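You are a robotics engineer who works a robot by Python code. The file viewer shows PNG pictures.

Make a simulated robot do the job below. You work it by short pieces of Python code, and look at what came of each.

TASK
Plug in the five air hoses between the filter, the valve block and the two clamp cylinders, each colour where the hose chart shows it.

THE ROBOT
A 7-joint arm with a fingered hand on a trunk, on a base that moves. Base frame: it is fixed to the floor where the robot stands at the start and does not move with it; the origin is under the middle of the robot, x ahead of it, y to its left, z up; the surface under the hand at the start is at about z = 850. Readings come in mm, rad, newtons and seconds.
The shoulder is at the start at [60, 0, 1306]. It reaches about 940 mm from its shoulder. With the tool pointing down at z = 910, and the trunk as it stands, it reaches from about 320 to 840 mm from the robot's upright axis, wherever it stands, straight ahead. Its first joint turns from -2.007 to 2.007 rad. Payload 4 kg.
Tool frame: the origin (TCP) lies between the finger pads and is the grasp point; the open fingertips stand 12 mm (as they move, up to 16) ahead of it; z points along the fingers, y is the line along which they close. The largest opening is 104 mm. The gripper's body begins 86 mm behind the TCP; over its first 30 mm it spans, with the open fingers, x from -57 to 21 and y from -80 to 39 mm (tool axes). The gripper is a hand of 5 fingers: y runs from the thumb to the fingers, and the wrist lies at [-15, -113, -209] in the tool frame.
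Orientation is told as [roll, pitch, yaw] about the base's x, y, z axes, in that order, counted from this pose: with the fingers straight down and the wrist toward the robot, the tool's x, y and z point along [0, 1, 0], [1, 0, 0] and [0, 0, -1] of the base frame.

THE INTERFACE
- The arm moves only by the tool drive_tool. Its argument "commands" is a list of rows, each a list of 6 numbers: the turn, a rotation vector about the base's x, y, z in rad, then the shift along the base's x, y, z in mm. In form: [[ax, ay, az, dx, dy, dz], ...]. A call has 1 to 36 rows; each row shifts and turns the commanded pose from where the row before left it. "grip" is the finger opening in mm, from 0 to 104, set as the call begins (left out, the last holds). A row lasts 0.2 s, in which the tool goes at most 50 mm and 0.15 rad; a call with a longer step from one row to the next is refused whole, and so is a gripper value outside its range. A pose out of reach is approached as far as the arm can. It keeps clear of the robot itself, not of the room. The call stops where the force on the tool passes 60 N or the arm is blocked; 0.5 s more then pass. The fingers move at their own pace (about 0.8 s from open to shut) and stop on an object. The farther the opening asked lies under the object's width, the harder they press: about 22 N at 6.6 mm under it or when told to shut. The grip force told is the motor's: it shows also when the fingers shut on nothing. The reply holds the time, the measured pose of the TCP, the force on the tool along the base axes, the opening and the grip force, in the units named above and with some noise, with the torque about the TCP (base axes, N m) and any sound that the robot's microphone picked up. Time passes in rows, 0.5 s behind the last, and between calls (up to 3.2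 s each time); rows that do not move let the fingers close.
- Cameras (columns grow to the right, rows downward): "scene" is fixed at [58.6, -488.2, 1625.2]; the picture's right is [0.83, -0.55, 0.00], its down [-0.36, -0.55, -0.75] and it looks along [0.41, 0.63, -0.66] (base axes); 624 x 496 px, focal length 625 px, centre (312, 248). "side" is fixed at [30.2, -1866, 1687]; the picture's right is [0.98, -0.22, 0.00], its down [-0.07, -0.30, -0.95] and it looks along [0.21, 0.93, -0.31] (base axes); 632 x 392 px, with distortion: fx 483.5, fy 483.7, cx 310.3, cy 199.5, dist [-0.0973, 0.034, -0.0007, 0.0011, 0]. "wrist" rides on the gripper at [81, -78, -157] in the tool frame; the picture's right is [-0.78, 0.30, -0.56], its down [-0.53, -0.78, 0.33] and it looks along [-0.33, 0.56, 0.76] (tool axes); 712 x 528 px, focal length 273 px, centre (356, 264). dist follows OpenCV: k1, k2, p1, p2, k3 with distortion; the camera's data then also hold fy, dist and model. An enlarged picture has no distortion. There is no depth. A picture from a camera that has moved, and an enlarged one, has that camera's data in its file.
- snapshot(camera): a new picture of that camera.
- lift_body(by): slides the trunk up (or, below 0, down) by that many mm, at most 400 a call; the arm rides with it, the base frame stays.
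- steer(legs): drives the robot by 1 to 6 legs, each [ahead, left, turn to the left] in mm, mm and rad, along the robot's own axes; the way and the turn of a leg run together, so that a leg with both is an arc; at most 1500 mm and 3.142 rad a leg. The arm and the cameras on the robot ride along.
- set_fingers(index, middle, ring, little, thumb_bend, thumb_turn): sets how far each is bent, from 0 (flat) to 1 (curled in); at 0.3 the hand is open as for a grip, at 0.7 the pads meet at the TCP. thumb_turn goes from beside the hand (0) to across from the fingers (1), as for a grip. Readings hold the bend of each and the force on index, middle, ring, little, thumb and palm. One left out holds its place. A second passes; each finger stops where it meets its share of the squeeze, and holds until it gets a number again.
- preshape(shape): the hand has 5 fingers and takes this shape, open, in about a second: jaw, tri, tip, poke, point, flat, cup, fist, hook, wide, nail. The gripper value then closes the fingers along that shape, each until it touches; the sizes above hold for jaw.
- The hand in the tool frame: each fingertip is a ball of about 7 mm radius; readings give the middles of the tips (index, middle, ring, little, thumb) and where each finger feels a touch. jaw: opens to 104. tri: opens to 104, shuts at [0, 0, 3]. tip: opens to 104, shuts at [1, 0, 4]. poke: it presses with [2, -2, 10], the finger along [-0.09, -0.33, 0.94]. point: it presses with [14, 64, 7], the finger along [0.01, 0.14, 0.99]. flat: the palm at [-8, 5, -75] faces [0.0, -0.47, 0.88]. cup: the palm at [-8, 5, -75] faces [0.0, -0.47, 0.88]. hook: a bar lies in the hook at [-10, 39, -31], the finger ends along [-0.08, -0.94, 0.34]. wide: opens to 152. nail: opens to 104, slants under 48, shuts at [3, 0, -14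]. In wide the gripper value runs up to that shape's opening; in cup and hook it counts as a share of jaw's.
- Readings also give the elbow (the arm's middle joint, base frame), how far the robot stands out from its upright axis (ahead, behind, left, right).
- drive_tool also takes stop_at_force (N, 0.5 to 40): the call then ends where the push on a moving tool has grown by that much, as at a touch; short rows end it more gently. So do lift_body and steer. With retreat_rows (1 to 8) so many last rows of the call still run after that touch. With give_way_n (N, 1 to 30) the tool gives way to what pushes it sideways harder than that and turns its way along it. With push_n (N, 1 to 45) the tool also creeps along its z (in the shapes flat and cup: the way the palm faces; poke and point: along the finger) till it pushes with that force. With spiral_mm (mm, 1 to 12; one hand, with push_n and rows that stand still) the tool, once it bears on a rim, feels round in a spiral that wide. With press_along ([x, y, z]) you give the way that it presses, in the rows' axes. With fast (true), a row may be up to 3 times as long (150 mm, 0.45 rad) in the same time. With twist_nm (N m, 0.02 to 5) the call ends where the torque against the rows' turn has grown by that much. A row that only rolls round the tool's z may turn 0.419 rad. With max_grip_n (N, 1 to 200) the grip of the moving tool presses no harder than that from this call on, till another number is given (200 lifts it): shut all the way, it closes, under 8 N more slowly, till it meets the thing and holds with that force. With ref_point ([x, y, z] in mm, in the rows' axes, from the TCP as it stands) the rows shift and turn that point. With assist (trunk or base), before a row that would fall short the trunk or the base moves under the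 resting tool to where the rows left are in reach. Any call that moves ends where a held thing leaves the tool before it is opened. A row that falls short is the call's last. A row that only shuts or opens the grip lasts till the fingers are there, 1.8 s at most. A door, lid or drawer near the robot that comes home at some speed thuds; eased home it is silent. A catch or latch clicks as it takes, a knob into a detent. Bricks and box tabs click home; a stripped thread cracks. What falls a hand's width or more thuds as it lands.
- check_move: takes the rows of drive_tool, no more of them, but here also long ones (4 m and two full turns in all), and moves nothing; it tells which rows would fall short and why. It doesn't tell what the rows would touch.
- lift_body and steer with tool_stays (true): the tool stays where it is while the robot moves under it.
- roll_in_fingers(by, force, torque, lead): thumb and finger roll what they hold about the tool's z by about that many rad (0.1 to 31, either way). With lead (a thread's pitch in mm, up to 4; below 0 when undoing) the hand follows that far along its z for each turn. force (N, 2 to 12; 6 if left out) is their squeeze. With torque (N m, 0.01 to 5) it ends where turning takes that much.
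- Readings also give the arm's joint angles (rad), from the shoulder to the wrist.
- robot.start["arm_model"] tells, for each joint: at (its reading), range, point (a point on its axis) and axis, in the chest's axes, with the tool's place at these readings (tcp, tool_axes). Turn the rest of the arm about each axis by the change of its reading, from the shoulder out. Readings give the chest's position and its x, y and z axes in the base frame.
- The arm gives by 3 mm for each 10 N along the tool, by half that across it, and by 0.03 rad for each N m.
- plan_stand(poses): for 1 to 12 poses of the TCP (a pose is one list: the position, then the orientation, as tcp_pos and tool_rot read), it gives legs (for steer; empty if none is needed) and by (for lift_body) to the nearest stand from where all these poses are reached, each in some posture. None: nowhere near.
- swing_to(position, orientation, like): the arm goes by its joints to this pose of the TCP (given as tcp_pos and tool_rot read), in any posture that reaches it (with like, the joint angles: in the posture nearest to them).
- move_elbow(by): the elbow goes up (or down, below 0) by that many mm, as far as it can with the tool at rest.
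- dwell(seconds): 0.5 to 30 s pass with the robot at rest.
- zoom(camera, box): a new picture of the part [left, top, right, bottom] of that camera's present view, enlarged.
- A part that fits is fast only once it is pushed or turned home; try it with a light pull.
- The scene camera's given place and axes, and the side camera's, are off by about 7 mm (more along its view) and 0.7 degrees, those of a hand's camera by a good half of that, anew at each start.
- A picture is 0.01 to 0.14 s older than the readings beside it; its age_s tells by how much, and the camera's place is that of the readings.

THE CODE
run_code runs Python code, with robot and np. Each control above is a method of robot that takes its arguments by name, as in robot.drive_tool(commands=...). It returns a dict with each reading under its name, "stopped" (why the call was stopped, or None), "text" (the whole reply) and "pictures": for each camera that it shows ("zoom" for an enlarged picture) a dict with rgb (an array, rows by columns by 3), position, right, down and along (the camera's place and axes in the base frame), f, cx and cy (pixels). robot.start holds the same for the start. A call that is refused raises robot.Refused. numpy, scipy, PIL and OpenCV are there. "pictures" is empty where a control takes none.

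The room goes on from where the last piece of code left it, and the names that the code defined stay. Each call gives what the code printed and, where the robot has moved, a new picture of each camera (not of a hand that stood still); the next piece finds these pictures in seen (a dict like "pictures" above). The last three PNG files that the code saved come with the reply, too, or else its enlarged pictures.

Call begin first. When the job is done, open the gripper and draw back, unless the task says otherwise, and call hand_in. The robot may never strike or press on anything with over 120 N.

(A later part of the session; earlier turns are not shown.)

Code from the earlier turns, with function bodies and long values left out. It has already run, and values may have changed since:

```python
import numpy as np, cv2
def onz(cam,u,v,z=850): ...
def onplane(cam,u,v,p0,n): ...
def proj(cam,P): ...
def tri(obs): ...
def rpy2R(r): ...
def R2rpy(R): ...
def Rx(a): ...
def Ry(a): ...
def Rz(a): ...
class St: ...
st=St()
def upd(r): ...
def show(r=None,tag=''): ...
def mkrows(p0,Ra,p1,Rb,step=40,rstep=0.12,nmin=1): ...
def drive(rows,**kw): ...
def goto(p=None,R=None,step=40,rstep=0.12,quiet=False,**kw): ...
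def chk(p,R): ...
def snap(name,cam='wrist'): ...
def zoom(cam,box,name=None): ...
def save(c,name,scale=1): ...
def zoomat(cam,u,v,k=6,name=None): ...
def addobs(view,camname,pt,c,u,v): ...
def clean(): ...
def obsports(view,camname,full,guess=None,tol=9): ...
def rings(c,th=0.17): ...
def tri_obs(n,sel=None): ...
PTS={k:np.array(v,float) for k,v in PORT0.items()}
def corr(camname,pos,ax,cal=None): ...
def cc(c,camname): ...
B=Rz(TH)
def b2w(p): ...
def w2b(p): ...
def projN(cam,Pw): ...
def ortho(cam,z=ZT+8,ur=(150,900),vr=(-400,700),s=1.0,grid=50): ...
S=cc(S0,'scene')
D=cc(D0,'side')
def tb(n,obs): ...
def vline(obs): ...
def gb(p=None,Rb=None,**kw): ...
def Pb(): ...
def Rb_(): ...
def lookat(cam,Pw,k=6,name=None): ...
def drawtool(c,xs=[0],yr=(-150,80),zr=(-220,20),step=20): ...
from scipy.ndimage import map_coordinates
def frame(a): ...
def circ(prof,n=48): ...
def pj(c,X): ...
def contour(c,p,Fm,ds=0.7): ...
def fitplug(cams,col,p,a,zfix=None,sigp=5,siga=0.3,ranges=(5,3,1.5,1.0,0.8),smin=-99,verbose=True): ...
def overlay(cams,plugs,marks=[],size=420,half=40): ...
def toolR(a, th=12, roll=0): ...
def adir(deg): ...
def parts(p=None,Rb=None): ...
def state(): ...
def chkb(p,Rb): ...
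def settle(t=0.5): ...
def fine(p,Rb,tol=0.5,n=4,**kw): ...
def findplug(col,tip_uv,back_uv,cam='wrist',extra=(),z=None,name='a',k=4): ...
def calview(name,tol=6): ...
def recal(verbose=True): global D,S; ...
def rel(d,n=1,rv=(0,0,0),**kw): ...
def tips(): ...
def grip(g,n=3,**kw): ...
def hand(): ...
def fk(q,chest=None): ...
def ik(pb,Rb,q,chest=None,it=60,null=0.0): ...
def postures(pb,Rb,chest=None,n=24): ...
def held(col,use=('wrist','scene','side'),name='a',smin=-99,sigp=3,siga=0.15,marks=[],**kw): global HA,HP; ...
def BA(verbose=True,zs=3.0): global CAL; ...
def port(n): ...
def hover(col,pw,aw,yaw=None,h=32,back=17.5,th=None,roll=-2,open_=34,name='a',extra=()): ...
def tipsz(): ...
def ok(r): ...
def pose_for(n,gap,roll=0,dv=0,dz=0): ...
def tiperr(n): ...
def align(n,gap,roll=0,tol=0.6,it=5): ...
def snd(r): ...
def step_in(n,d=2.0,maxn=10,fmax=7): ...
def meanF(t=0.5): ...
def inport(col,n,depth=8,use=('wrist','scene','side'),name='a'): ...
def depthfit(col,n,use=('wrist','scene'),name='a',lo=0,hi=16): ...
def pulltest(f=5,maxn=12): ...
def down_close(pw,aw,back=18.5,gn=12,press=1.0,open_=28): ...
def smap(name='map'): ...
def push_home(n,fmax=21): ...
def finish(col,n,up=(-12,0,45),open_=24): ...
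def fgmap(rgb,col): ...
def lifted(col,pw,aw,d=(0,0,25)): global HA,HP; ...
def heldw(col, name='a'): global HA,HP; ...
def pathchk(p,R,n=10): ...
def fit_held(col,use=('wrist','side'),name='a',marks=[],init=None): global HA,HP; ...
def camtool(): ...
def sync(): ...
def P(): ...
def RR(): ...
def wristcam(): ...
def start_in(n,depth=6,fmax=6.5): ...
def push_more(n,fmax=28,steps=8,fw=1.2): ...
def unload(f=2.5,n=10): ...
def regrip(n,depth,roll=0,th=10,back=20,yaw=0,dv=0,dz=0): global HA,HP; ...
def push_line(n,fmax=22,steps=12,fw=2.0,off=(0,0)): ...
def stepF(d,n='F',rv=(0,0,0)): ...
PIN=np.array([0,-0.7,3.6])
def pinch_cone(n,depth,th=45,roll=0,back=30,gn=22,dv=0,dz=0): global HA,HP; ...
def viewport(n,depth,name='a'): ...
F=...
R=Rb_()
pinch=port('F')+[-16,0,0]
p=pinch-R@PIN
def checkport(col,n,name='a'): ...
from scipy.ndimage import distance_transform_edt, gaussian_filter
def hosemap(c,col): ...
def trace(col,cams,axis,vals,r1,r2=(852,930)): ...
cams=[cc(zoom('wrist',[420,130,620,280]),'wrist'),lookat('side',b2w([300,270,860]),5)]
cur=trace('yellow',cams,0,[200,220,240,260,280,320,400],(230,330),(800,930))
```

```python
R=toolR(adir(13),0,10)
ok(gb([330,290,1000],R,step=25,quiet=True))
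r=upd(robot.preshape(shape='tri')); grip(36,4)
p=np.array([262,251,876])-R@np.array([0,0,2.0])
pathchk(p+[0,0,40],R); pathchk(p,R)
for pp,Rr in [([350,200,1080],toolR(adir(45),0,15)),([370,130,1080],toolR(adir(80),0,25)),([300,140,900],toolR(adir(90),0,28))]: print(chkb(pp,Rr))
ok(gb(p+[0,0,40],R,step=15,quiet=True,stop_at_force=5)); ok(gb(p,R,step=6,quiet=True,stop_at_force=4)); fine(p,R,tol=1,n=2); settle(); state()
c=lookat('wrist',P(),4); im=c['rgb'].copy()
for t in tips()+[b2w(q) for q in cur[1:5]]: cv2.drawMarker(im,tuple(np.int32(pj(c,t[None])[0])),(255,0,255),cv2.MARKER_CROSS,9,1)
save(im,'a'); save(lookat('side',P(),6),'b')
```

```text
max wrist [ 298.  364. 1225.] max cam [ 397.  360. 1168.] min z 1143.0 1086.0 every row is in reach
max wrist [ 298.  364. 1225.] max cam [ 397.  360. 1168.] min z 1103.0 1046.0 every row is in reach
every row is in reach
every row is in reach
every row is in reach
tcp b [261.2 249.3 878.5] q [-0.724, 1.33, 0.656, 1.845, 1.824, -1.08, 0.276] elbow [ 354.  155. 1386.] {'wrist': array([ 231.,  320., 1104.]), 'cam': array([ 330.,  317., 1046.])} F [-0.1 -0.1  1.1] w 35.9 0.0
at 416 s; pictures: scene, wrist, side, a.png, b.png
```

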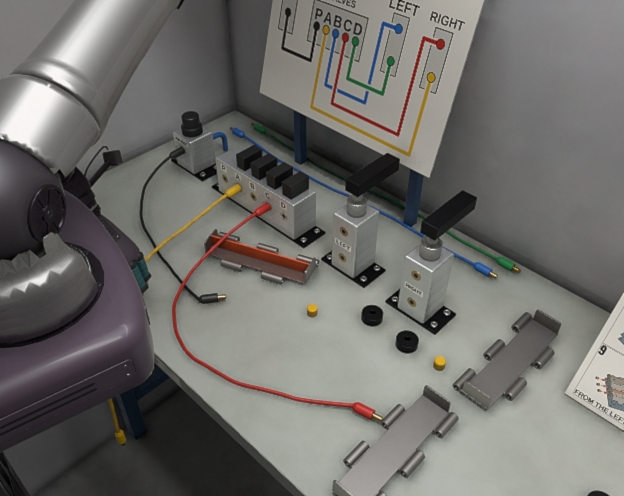

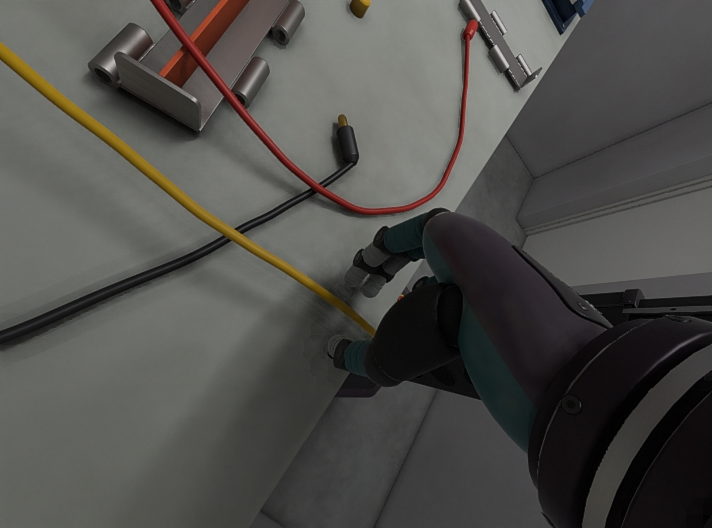

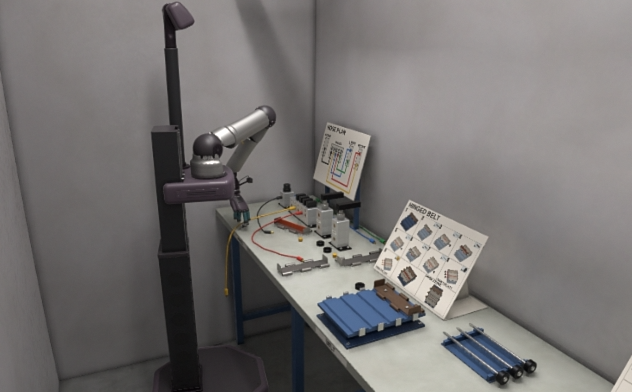

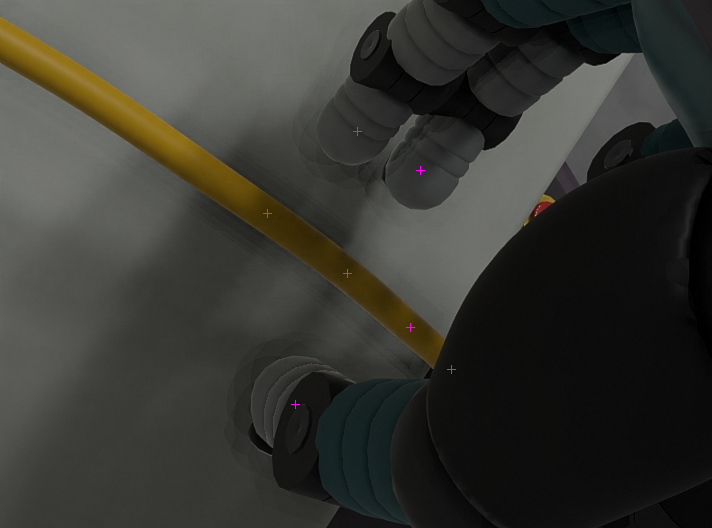

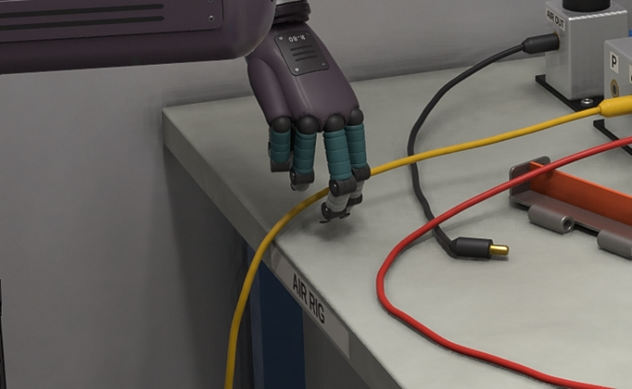

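```python
rel([0,0,-1]); grip(0,5,max_grip_n=10); hand()
ok(gb([280,248,950],toolR(adir(13),0,10),step=10,quiet=True,stop_at_force=3)); hand()
ok(gb([345,235,1060],toolR(adir(20),0,10),step=10,quiet=True,stop_at_force=3)); hand(); state()
c=zoom('side',[195,150,335,310]); save(c,'b',1.5)
```

```text
w 0.2 g 10.4 ff [0.1, 0.0, 0.1, 0.0, 0.0, 0.1] tips [[8.4, 2.3, 4.7], [-11.3, 3.1, 4.6], [0.2, -13.4, 3.8]] touch None []
w 0.2 g 9.8 ff [0.0, 0.0, 0.0, 0.0, 0.0, 0.1] tips [[8.4, 2.3, 4.7], [-8.7, 2.9, 4.5], [1.2, -13.1, 4.7]] touch None []
w 0.2 g 10.2 ff [0.0, 0.0, 0.0, 0.1, 0.0, 0.0] tips [[8.4, 2.3, 4.7], [-8.9, 2.7, 5.0], [1.2, -13.1, 4.7]] touch None []
tcp b [ 346.2  237.2 1059.7] q [-0.414, 0.89, 0.899, 1.936, 2.04, -1.279, -0.201] elbow [ 323.   42. 1524.] {'wrist': array([ 306.,  302., 1285.]), 'cam': array([ 405.,  311., 1228.])} F [-1.   0.1 -0.4] w 0.2 10.2
at 429 s; pictures: scene, wrist, side, b.png
```

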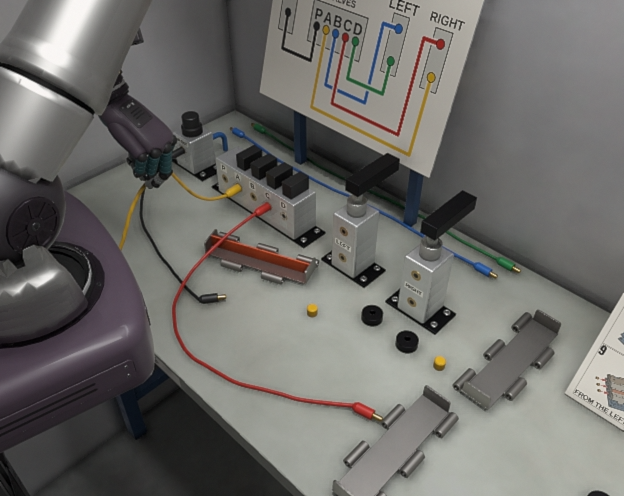

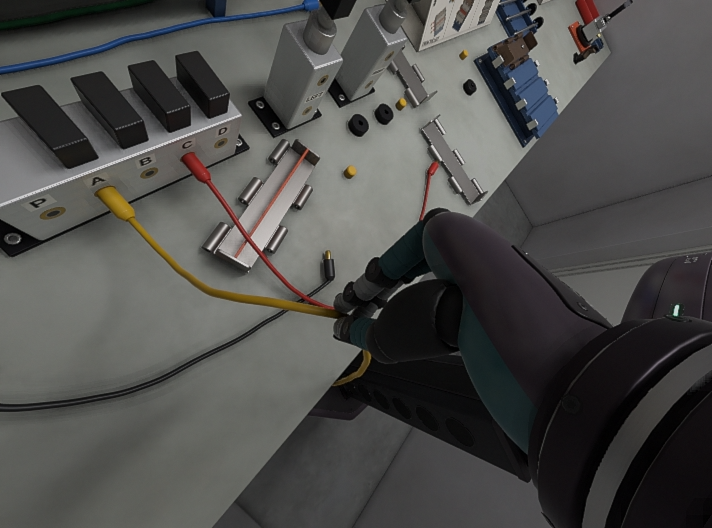

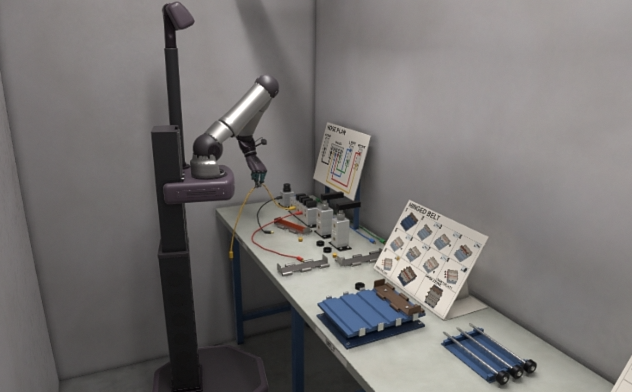

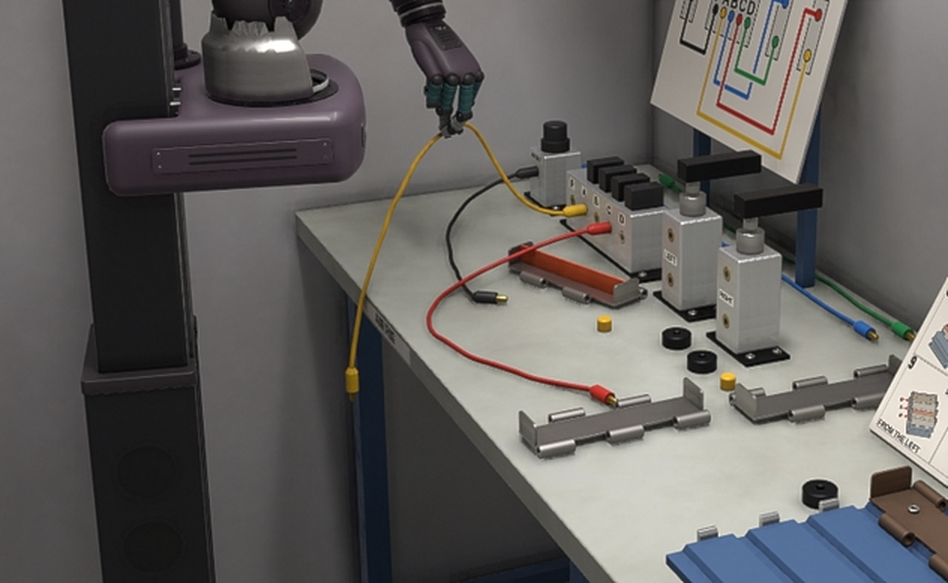

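```python
r=gb([375,200,1080],toolR(adir(35),0,10),step=8,quiet=True,stop_at_force=2.5); print(r['stopped']); state()
r=gb([380,170,1150],toolR(adir(40),0,10),step=5,quiet=True,stop_at_force=2.5); print(r['stopped']); state(); hand(); print(meanF())
c=zoom('side',[195,130,335,290]); save(c,'b',1.5)
```

```text
None
tcp b [ 374.9  200.4 1078.9] q [-0.257, 0.798, 0.932, 2.026, 1.929, -1.211, -0.489] elbow [ 310.   -2. 1549.] {'wrist': array([ 320.,  254., 1304.]), 'cam': array([ 413.,  288., 1247.])} F [-0.4  0.3 -0.4] w 0.2 10.2
stopped in row 6: the force on the tool changed by as much as was asked; the commanded pose now lies on the row's line, as far along as the tool got
tcp b [ 377.3  192.1 1095.8] q [-0.208, 0.745, 0.965, 2.046, 1.955, -1.21, -0.543] elbow [ 297.  -13. 1560.] {'wrist': array([ 321.,  244., 1321.]), 'cam': array([ 413.,  280., 1264.])} F [ 0.8  0.4 -1.8] w 0.2 10.2
w 0.2 g 10.2 ff [0.0, 0.0, 0.0, 0.0, 0.0, 0.0] tips [[8.6, 3.4, 5.4], [-8.9, 2.7, 5.0], [1.4, -12.5, 5.3]] touch None []
[ 1.04  0.52 -2.03]
at 434 s; pictures: scene, wrist, side, b.png
```

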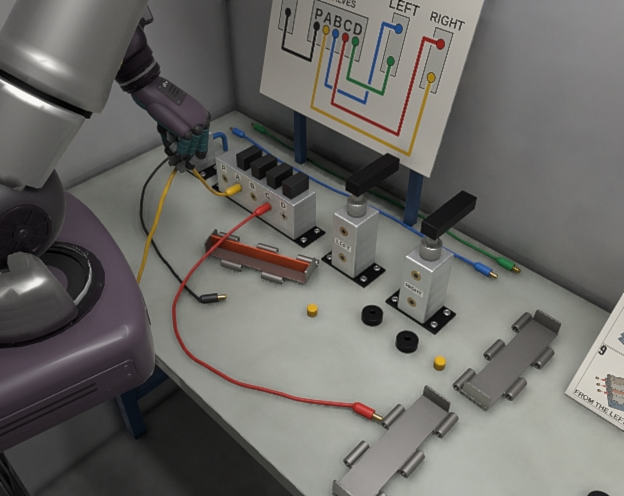

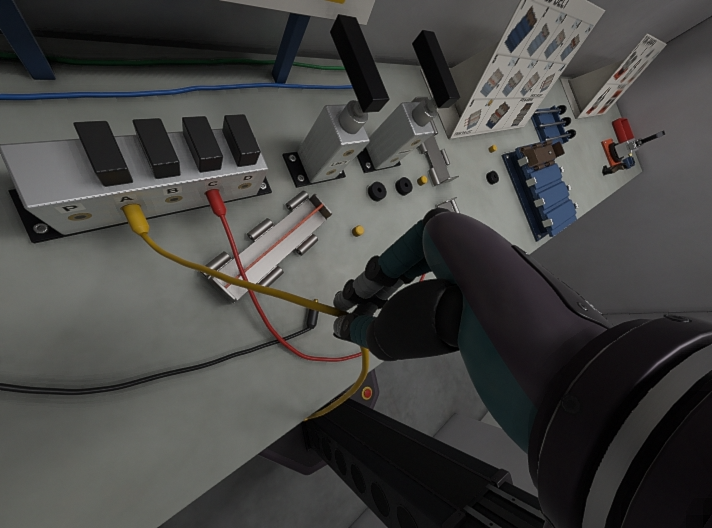

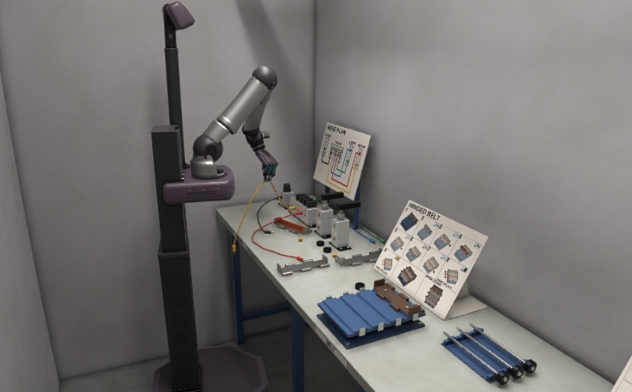

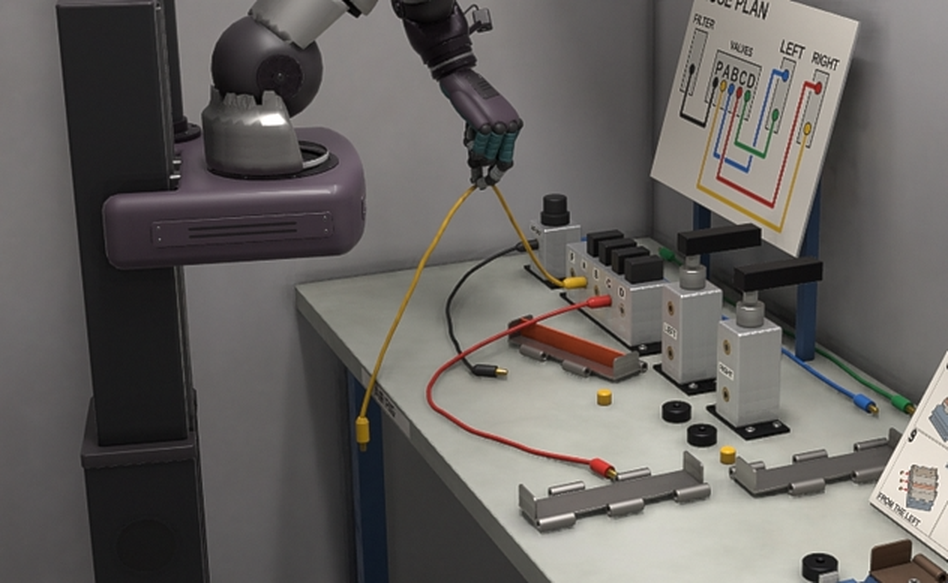

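```python
AR=np.array([524,292,900.])
def dA(p): return round(float(np.linalg.norm(np.array(p)-AR)))
for p,yaw in [([410,190,1088],40),([470,170,1105],40),([505,150,1100],40)]:
    print(dA(p)); r=gb(p,toolR(adir(yaw),0,10),step=6,quiet=True,stop_at_force=2.5); print(r['stopped']); state()
    if r['stopped']: break
settle(1)
c=zoom('side',[215,150,355,290]); save(c,'b',1.5)
```

```text
242
None
tcp b [ 412.   190.1 1088.9] q [-0.188, 0.787, 0.927, 1.986, 1.876, -1.178, -0.642] elbow [ 306.  -19. 1551.] {'wrist': array([ 350.,  238., 1314.]), 'cam': array([ 441.,  280., 1257.])} F [-0.9 -0.2 -0.3] w 0.2 9.7
245
None
tcp b [ 468.2  170.  1102.7] q [-0.101, 0.803, 0.915, 1.862, 1.888, -1.176, -0.834] elbow [ 307.  -41. 1546.] {'wrist': array([ 409.,  217., 1328.]), 'cam': array([ 499.,  259., 1271.])} F [-0.2 -0.3 -1.4] w 0.2 10.4
246
None
tcp b [ 505.   149.7 1101.5] q [-0.059, 0.834, 0.885, 1.785, 1.866, -1.164, -0.934] elbow [ 316.  -54. 1538.] {'wrist': array([ 445.,  199., 1327.]), 'cam': array([ 535.,  240., 1269.])} F [-0.  -0.1 -1.3] w 0.2 9.9
at 443 s; pictures: scene, wrist, side, b.png
```

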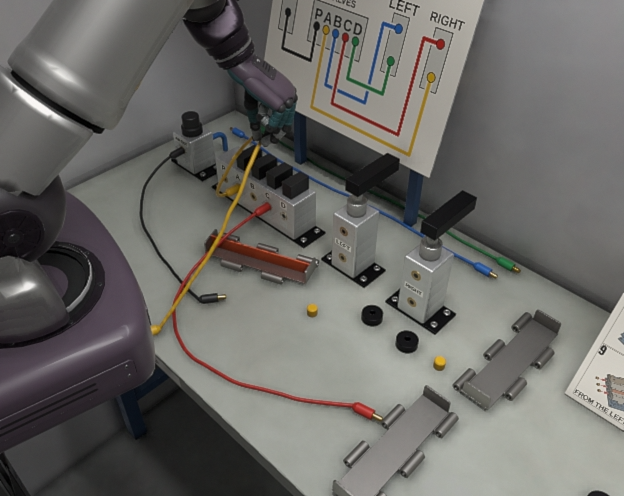

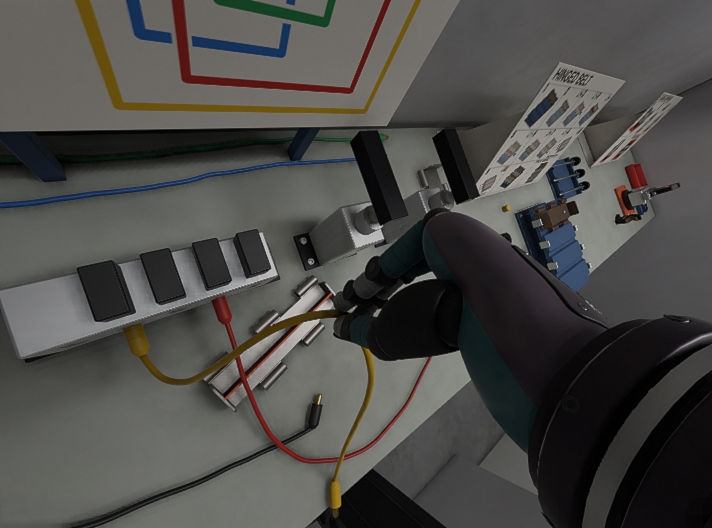

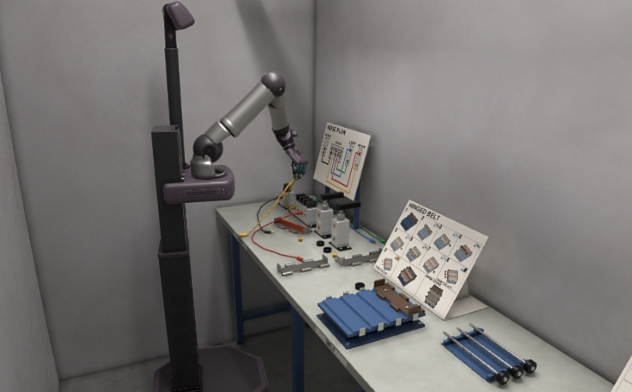

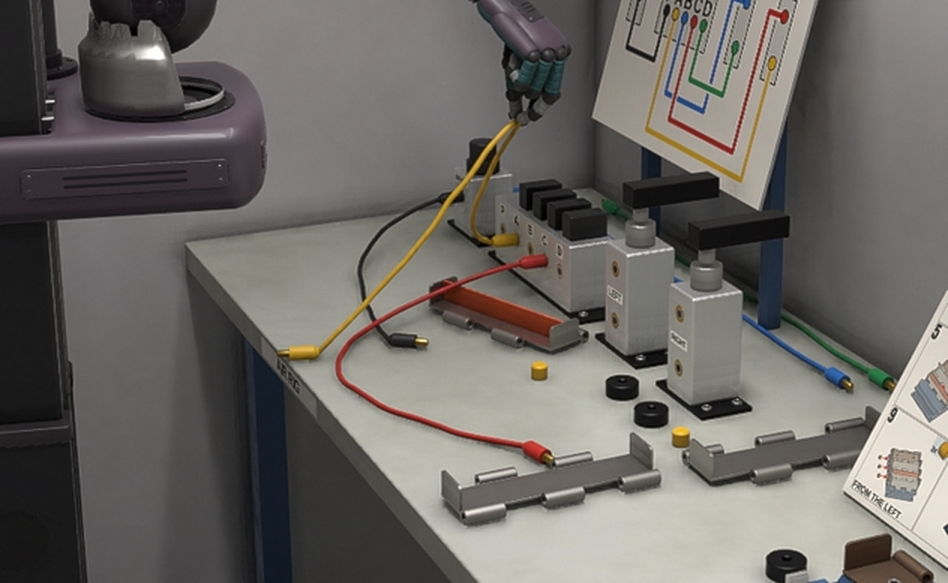

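```python
grip(0,4,max_grip_n=1.5); hand()
r=gb([480,110,1150],toolR(adir(45),0,10),step=4,quiet=True,stop_at_force=2.5); print(r['stopped']); state(); hand(); print(meanF(),dA(Pb()))
c=zoom('side',[215,130,355,270]); save(c,'b',1.5); save(lookat('wrist',P(),5),'a')
```

```text
w 0.2 g 1.7 ff [0.0, 0.1, 0.0, 0.0, 0.0, 0.0] tips [[9.0, 3.2, 4.5], [-8.9, 2.7, 5.0], [0.3, -12.4, 5.0]] touch None []
None
tcp b [ 481.6  110.5 1150.8] q [0.134, 0.653, 0.998, 1.923, 1.946, -1.112, -1.101] elbow [ 259.  -85. 1582.] {'wrist': array([ 420.,  154., 1377.]), 'cam': array([ 505.,  203., 1319.])} F [ 0.2  0.5 -0.2] w 0.2 1.8
w 0.2 g 1.8 ff [0.0, 0.1, 0.0, 0.1, 0.0, 0.0] tips [[7.7, 3.2, 4.2], [-9.1, 2.5, 4.4], [-0.2, -7.4, 3.5]] touch None []
[0.3  0.45 0.28] 312
at 450 s; pictures: scene, wrist, side, b.png, a.png
```

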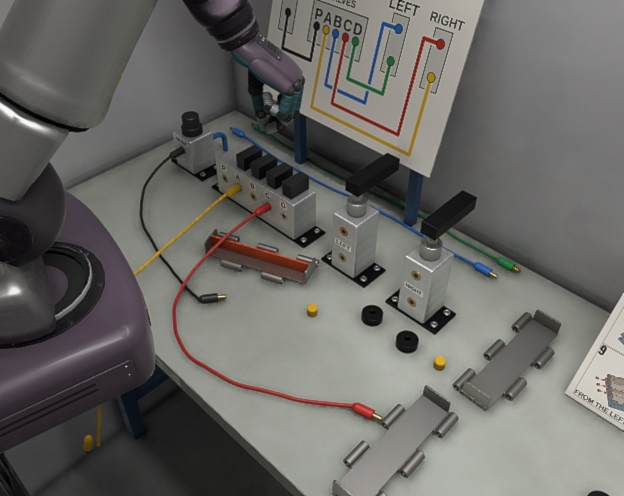

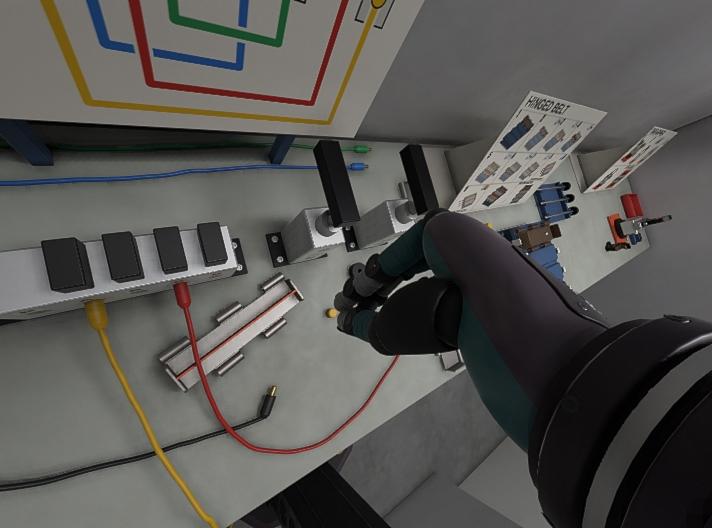

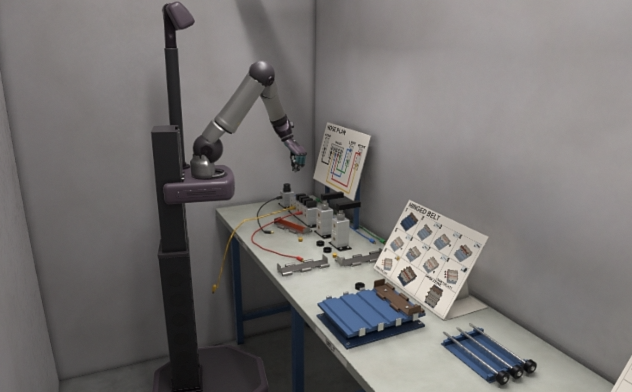

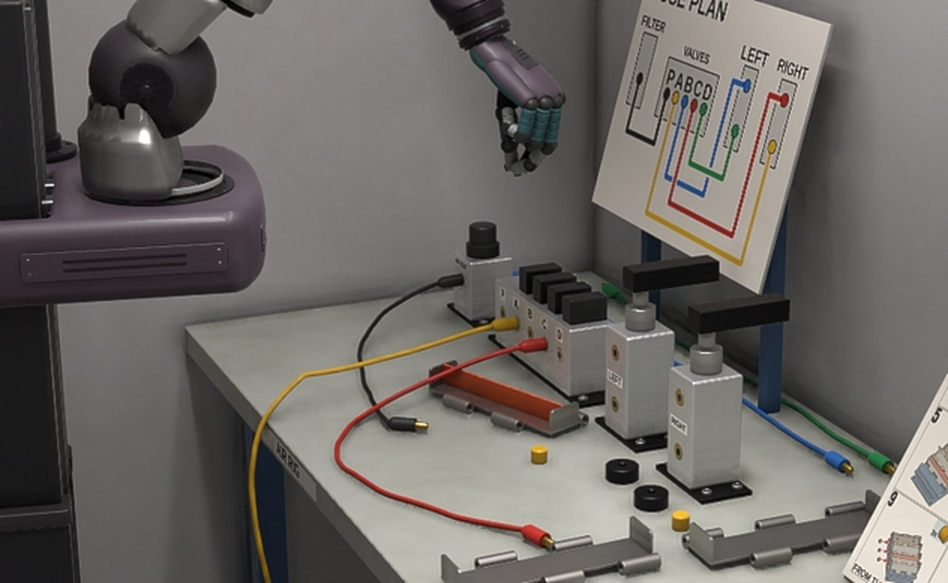

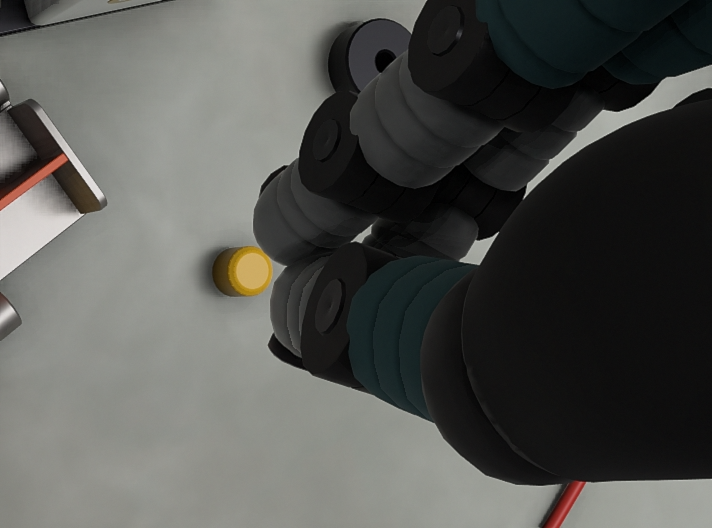

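```python
grip(36,2,max_grip_n=12)
ok(gb([330,300,1030],toolR(adir(10),20,10),step=25,quiet=True)); settle(6)
cams=[cc(snap('tmp','wrist'),'wrist'),lookat('side',b2w([230,250,760]),3.2)]
save(cams[1],'b',1.5); smap()
cams[0]=lookat('wrist',b2w([230,245,850]),2.5); save(cams[0],'a')
cur=trace('yellow',cams,0,[190,200,210,220,240,260,280,300],(200,330),(780,930))
```

```text
[190.  220.  786.5] -72.8
[200.  226.  816.5] -67.4
[210.  227.5 837. ] -60.2
[220.  233.5 847.5] -52.7
[240. 235. 871.] -36.9
[260.  241.  883.5] -19.4
[280.  242.  891.5] -0.5
[300.  248.5 889.5] 4.5
at 469 s; pictures: scene, wrist, side, b.png, map.png, a.png
```

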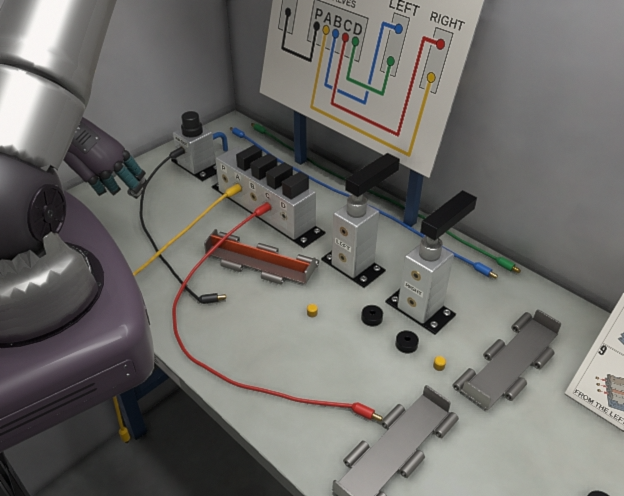

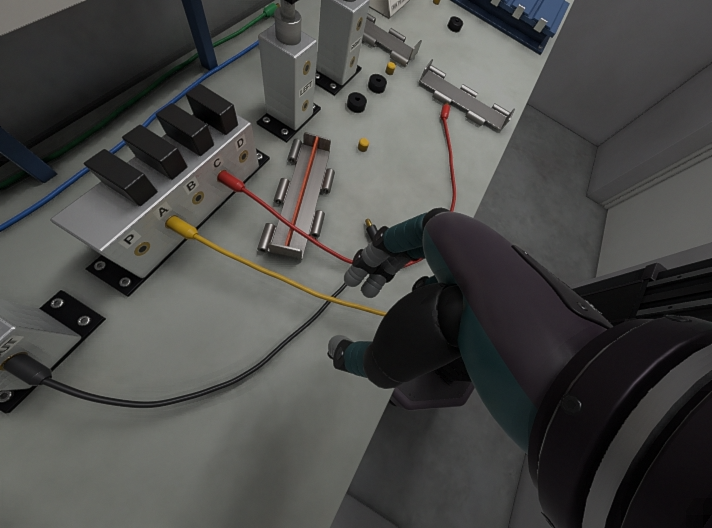

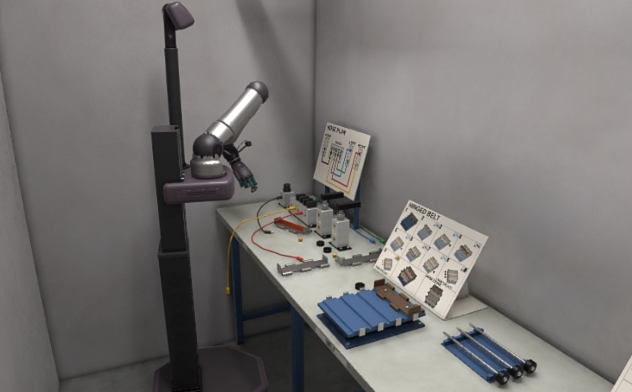

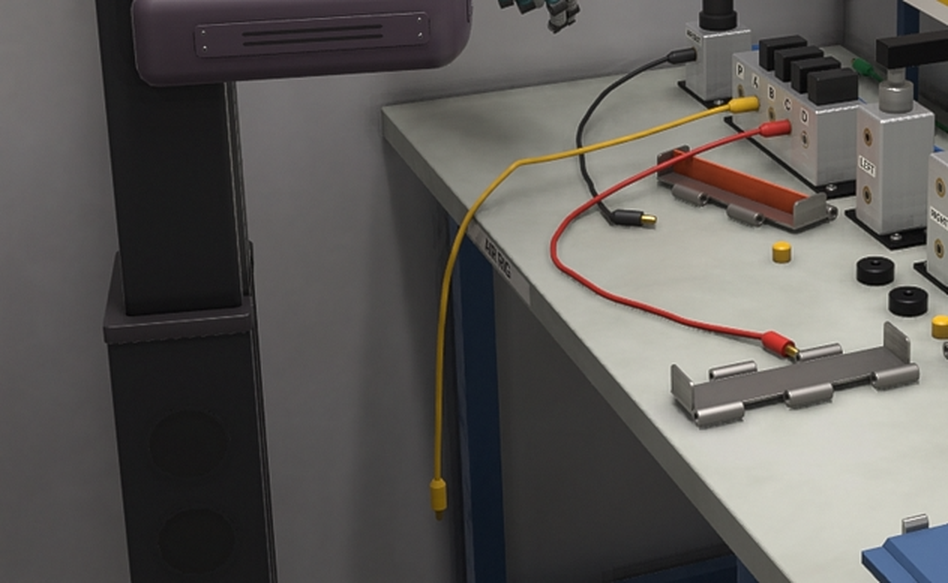

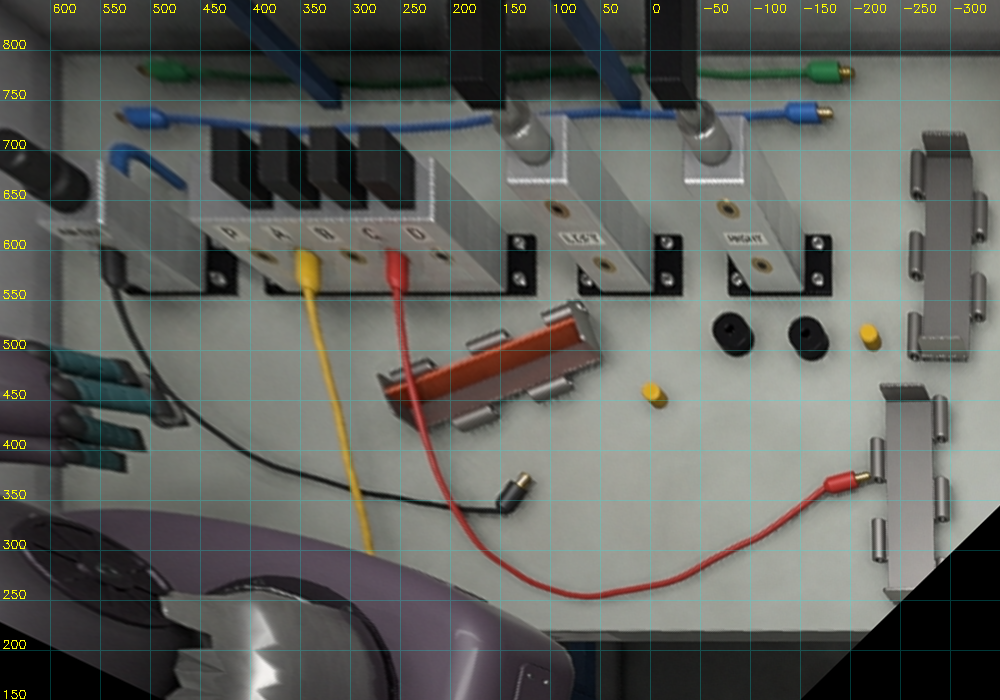

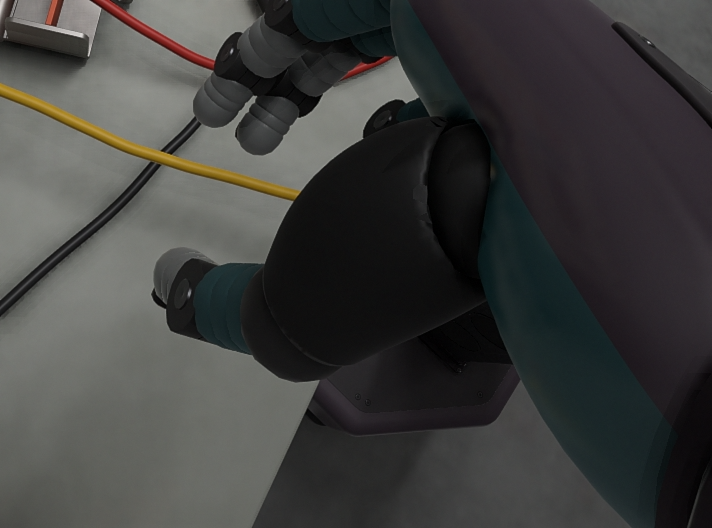

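```python
ph,e=tri([(S,125,435),(D,228.5,291)]); print(w2b(ph),e)
p=ph+[0,0,-12]; a=np.array([0,0,-1.])
cams=[lookat('scene',p),lookat('side',p)]
pyh,ayh=fitplug(cams,'yellow',p,a,sigp=20,ranges=(14,9,5,3,1.5,1))
save(overlay(cams,[(pyh,ayh)],size=450),'a')
def hangR(th,naz):
    a=np.array([0,0,-1.]); n=adir(naz); t=np.radians(th); x=a*np.cos(t)+n*np.sin(t); z=-n*np.cos(t)+a*np.sin(t); return np.array([x,np.cross(z,x),z]).T
g=w2b(pyh)+[0,0,18]
for dz in [0,-150,-210]:
    ch=(np.array(st.r['chest position'])+[0,0,dz],np.eye(3))
    for th,naz in [(8,90),(8,120),(25,100),(45,100)]:
        R=hangR(th,naz); print(dz,th,naz,parts(g,R)); postures(g,R,ch,n=8)
print(robot.plan_stand(poses=[list(map(float,np.r_[b2w(g),R2rpy(B@hangR(8,100))]))])['text'])
```

```text
[170.76 222.67 548.53] [1.3, 1.3]
yellow bench p [169.39 224.63 535.54] axis [-0. -0. -1.] n [101, 150] med 0.07
0 8 90 {'wrist': array([ 56., 430., 597.]), 'cam': array([ 91., 391., 495.])}
0 8 120 {'wrist': array([-31., 346., 597.]), 'cam': array([ 18., 330., 495.])}
0 25 100 {'wrist': array([ 26., 385., 655.]), 'cam': array([ 62., 385., 546.])}
0 45 100 {'wrist': array([ 34., 340., 712.]), 'cam': array([ 63., 377., 607.])}
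  q [-1.65  2.46  0.59  0.37  1.6  -1.33 -1.27] elbow [  88.  209. 1032.] margin 0.24
  q [-1.66  2.46  0.58  0.37 -1.53  1.33  1.87] elbow [  87.  209. 1032.] margin 0.25
-150 8 90 {'wrist': array([ 56., 430., 597.]), 'cam': array([ 91., 391., 495.])}
-150 8 120 {'wrist': array([-31., 346., 597.]), 'cam': array([ 18., 330., 495.])}
  q [-1.79  2.29  0.45  0.62 -1.51  1.8   1.51] elbow [ 57. 254. 923.] margin 0.17
  q [-1.75  2.31  0.52  0.62  1.53 -1.83 -1.63] elbow [ 67. 250. 919.] margin 0.17
-150 25 100 {'wrist': array([ 26., 385., 655.]), 'cam': array([ 62., 385., 546.])}
  q [-1.54  2.12  0.5   0.86  1.73 -1.66 -1.33] elbow [131. 281. 972.] margin 0.34
  q [-1.6   2.09  0.41  0.86 -1.28  1.61  1.8 ] elbow [114. 289. 980.] margin 0.36
-150 45 100 {'wrist': array([ 34., 340., 712.]), 'cam': array([ 63., 377., 607.])}
  q [-1.38  1.96  0.5   1.27  1.53 -1.43 -0.91] elbow [ 186.  289. 1023.] margin 0.57
  q [-1.44  1.93  0.44  1.27 -1.53  1.37  2.23] elbow [ 170.  299. 1032.] margin 0.52
-210 8 90 {'wrist': array([ 56., 430., 597.]), 'cam': array([ 91., 391., 495.])}
  q [-1.6   2.13  0.41  0.65  2.01 -1.91 -1.62] elbow [114. 283. 910.] margin 0.1
  q [-1.68  2.1   0.22  0.65 -0.91  1.84  1.48] elbow [ 88. 291. 917.] margin 0.17
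-210 8 120 {'wrist': array([-31., 346., 597.]), 'cam': array([ 18., 330., 495.])}
  q [-1.75  2.06  0.36  0.98 -1.4   1.78  1.64] elbow [ 70. 299. 929.] margin 0.21
  q [-1.71  2.07  0.41  0.98  1.68 -1.82 -1.49] elbow [ 81. 296. 925.] margin 0.19
-210 25 100 {'wrist': array([ 26., 385., 655.]), 'cam': array([ 62., 385., 546.])}
  q [-1.51  1.92  0.45  1.13  1.82 -1.65 -1.24] elbow [148. 307. 974.] margin 0.36
  q [-1.57  1.89  0.37  1.13 -1.22  1.59  1.88] elbow [128. 315. 983.] margin 0.38
-210 45 100 {'wrist': array([ 34., 340., 712.]), 'cam': array([ 63., 377., 607.])}
  q [-1.37  1.78  0.49  1.47  1.6  -1.44 -0.86] elbow [ 196.  304. 1020.] margin 0.57
  q [-1.43  1.75  0.43  1.47 -1.47  1.37  2.28] elbow [ 177.  314. 1030.] margin 0.52
legs: []
by: -400.0
at 476 s; pictures: scene, wrist, side, a.png
```

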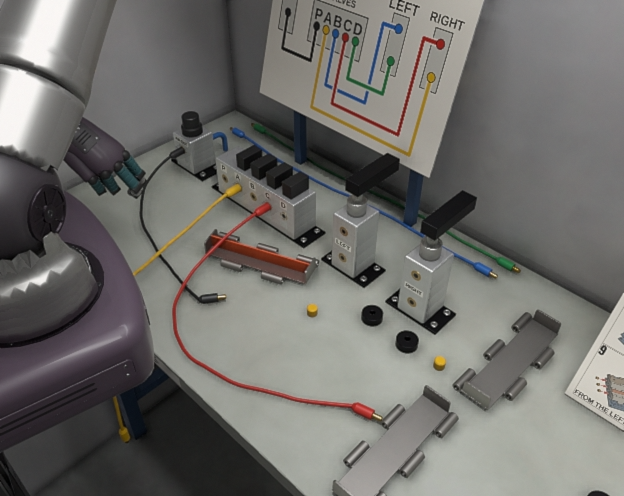

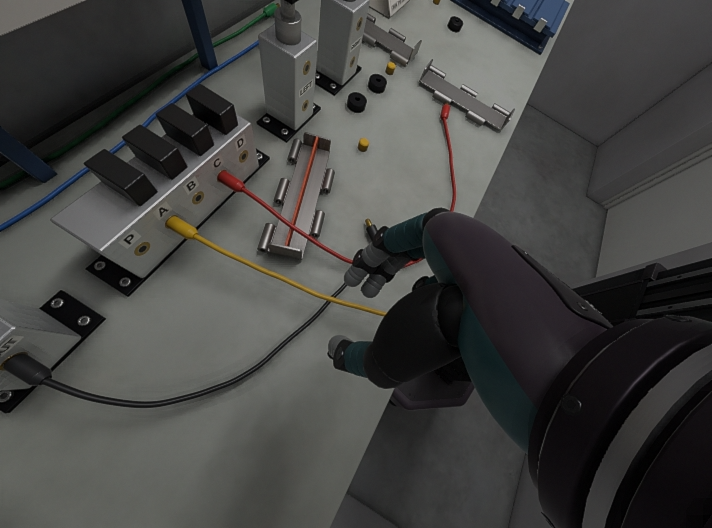

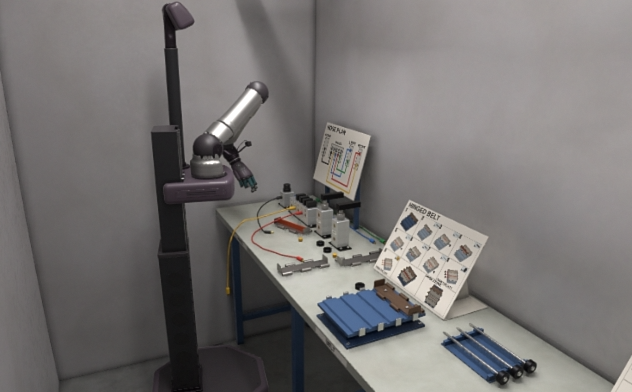

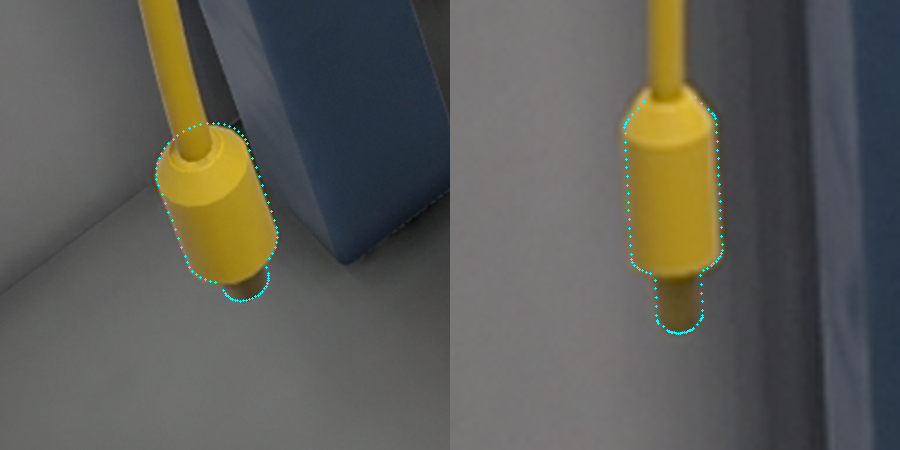

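```python
c=cc(zoom('side',[0,230,260,392]),'side'); save(c,'a',1.4)
for uv in [(57,378),(45,300),(25,180),(12,100)]:
    print(uv,w2b(onplane(D,*uv,b2w([0,602,0]),b2w([0,1,0]))))
print(w2b(onz(D,58,380,0)),w2b(onz(D,100,372,0)),w2b(onz(D,150,362,0)))
c=cc(zoom('side',[140,130,260,230]),'side'); save(c,'b',1.4)
print(st.r['stands out'],st.r['robot x, y, heading'],st.r['chest position'])
```

```text
(57, 378) [-691.58  602.     22.21]
(45, 300) [-672.24  602.    487.17]
(25, 180) [-662.67  602.   1105.52]
(12, 100) [-661.95  602.   1468.59]
[-690.54  614.32    0.  ] [-476.2   600.26    0.  ] [-209.07  585.79    0.  ]
[362.0, 276.0, 467.0, 276.0] [2.8, 3.3, -0.009] [0.7, 3.5, 1304.0]
at 479 s; pictures: a.png, b.png
```

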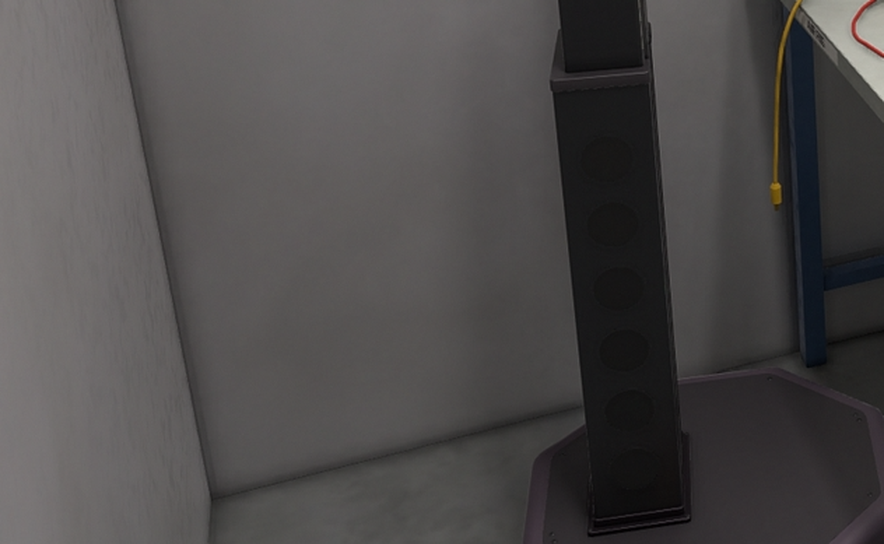

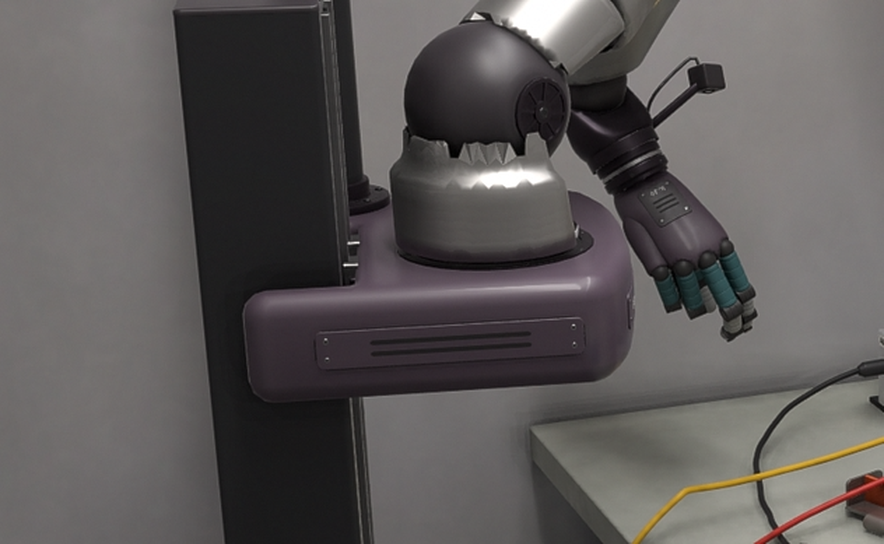

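```python
ok(gb([330,330,1080],toolR(adir(70),8),step=25,quiet=True)); state()
r=upd(robot.steer(legs=[[-170,0,0]])); print(r['text'][:100],r['stopped'],r['robot x, y, heading'],r['chest position']); state()
g=w2b(pyh)+[0,0,18.5]
Rh=hangR(8,100)
ch=(np.array(st.r['chest position'])+[0,0,-400],np.eye(3))
print('grasp'); postures(g,Rh,ch,n=8)
pre=g+70*adir(100); print('pre',pre,parts(pre,Rh)); postures(pre,Rh,ch,n=8)
print('now trunk, same place 400 higher'); print(chkb(pre+[-20,0,400],Rh)); pathchk(pre+[-20,0,400],Rh)
```

```text
tcp b [ 330.   328.5 1079.4] q [-0.663, 0.827, 0.862, 2.035, 1.571, -1.192, -0.459] elbow [ 289.  100. 1542.] {'wrist': array([ 209.,  326., 1284.]), 'cam': array([ 276.,  410., 1246.])} F [-0.3 -0.6  0. ] w 36.9 0.1
t: 487.8
tcp_pos: [80.8, 390.3, 1078.8]
tool_rot: [0.14, -0.001, -0.135]
force: [-0.5, 0.3, -0.1]
ft None [-170.8, 2.9, 0.001] [-170.4, 2.1, 1303.9]
tcp b [ 162.6  364.4 1078.4] q [-0.665, 0.827, 0.864, 2.037, 1.571, -1.194, -0.456] elbow [ 125.  137. 1538.] {'wrist': array([  41.,  361., 1283.]), 'cam': array([ 109.,  446., 1245.])} F [-0.4  0.4 -0.1] w 36.9 0.1
grasp
  q [-1.38  1.46  0.08  1.52  1.92 -1.59 -1.61] elbow [ 27. 345. 943.] margin 0.42
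  q [-1.46  1.46 -0.01  1.52 -1.13  1.52  1.51] elbow [  1. 355. 944.] margin 0.49
pre [157.23 293.56 554.04] {'wrist': array([ 10., 476., 598.]), 'cam': array([ 51., 444., 496.])}
  q [-1.45  1.51  0.1   1.3   1.97 -1.69 -1.75] elbow [  5. 355. 927.] margin 0.32
  q [-1.53  1.5  -0.01  1.3  -1.06  1.61  1.35] elbow [-23. 364. 928.] margin 0.39
now trunk, same place 400 higher
every row is in reach
max wrist [  41.  480. 1283.] max cam [ 109.  495. 1245.] min z 998.0 896.0 every row is in reach
at 489 s; pictures: scene, wrist, side
```

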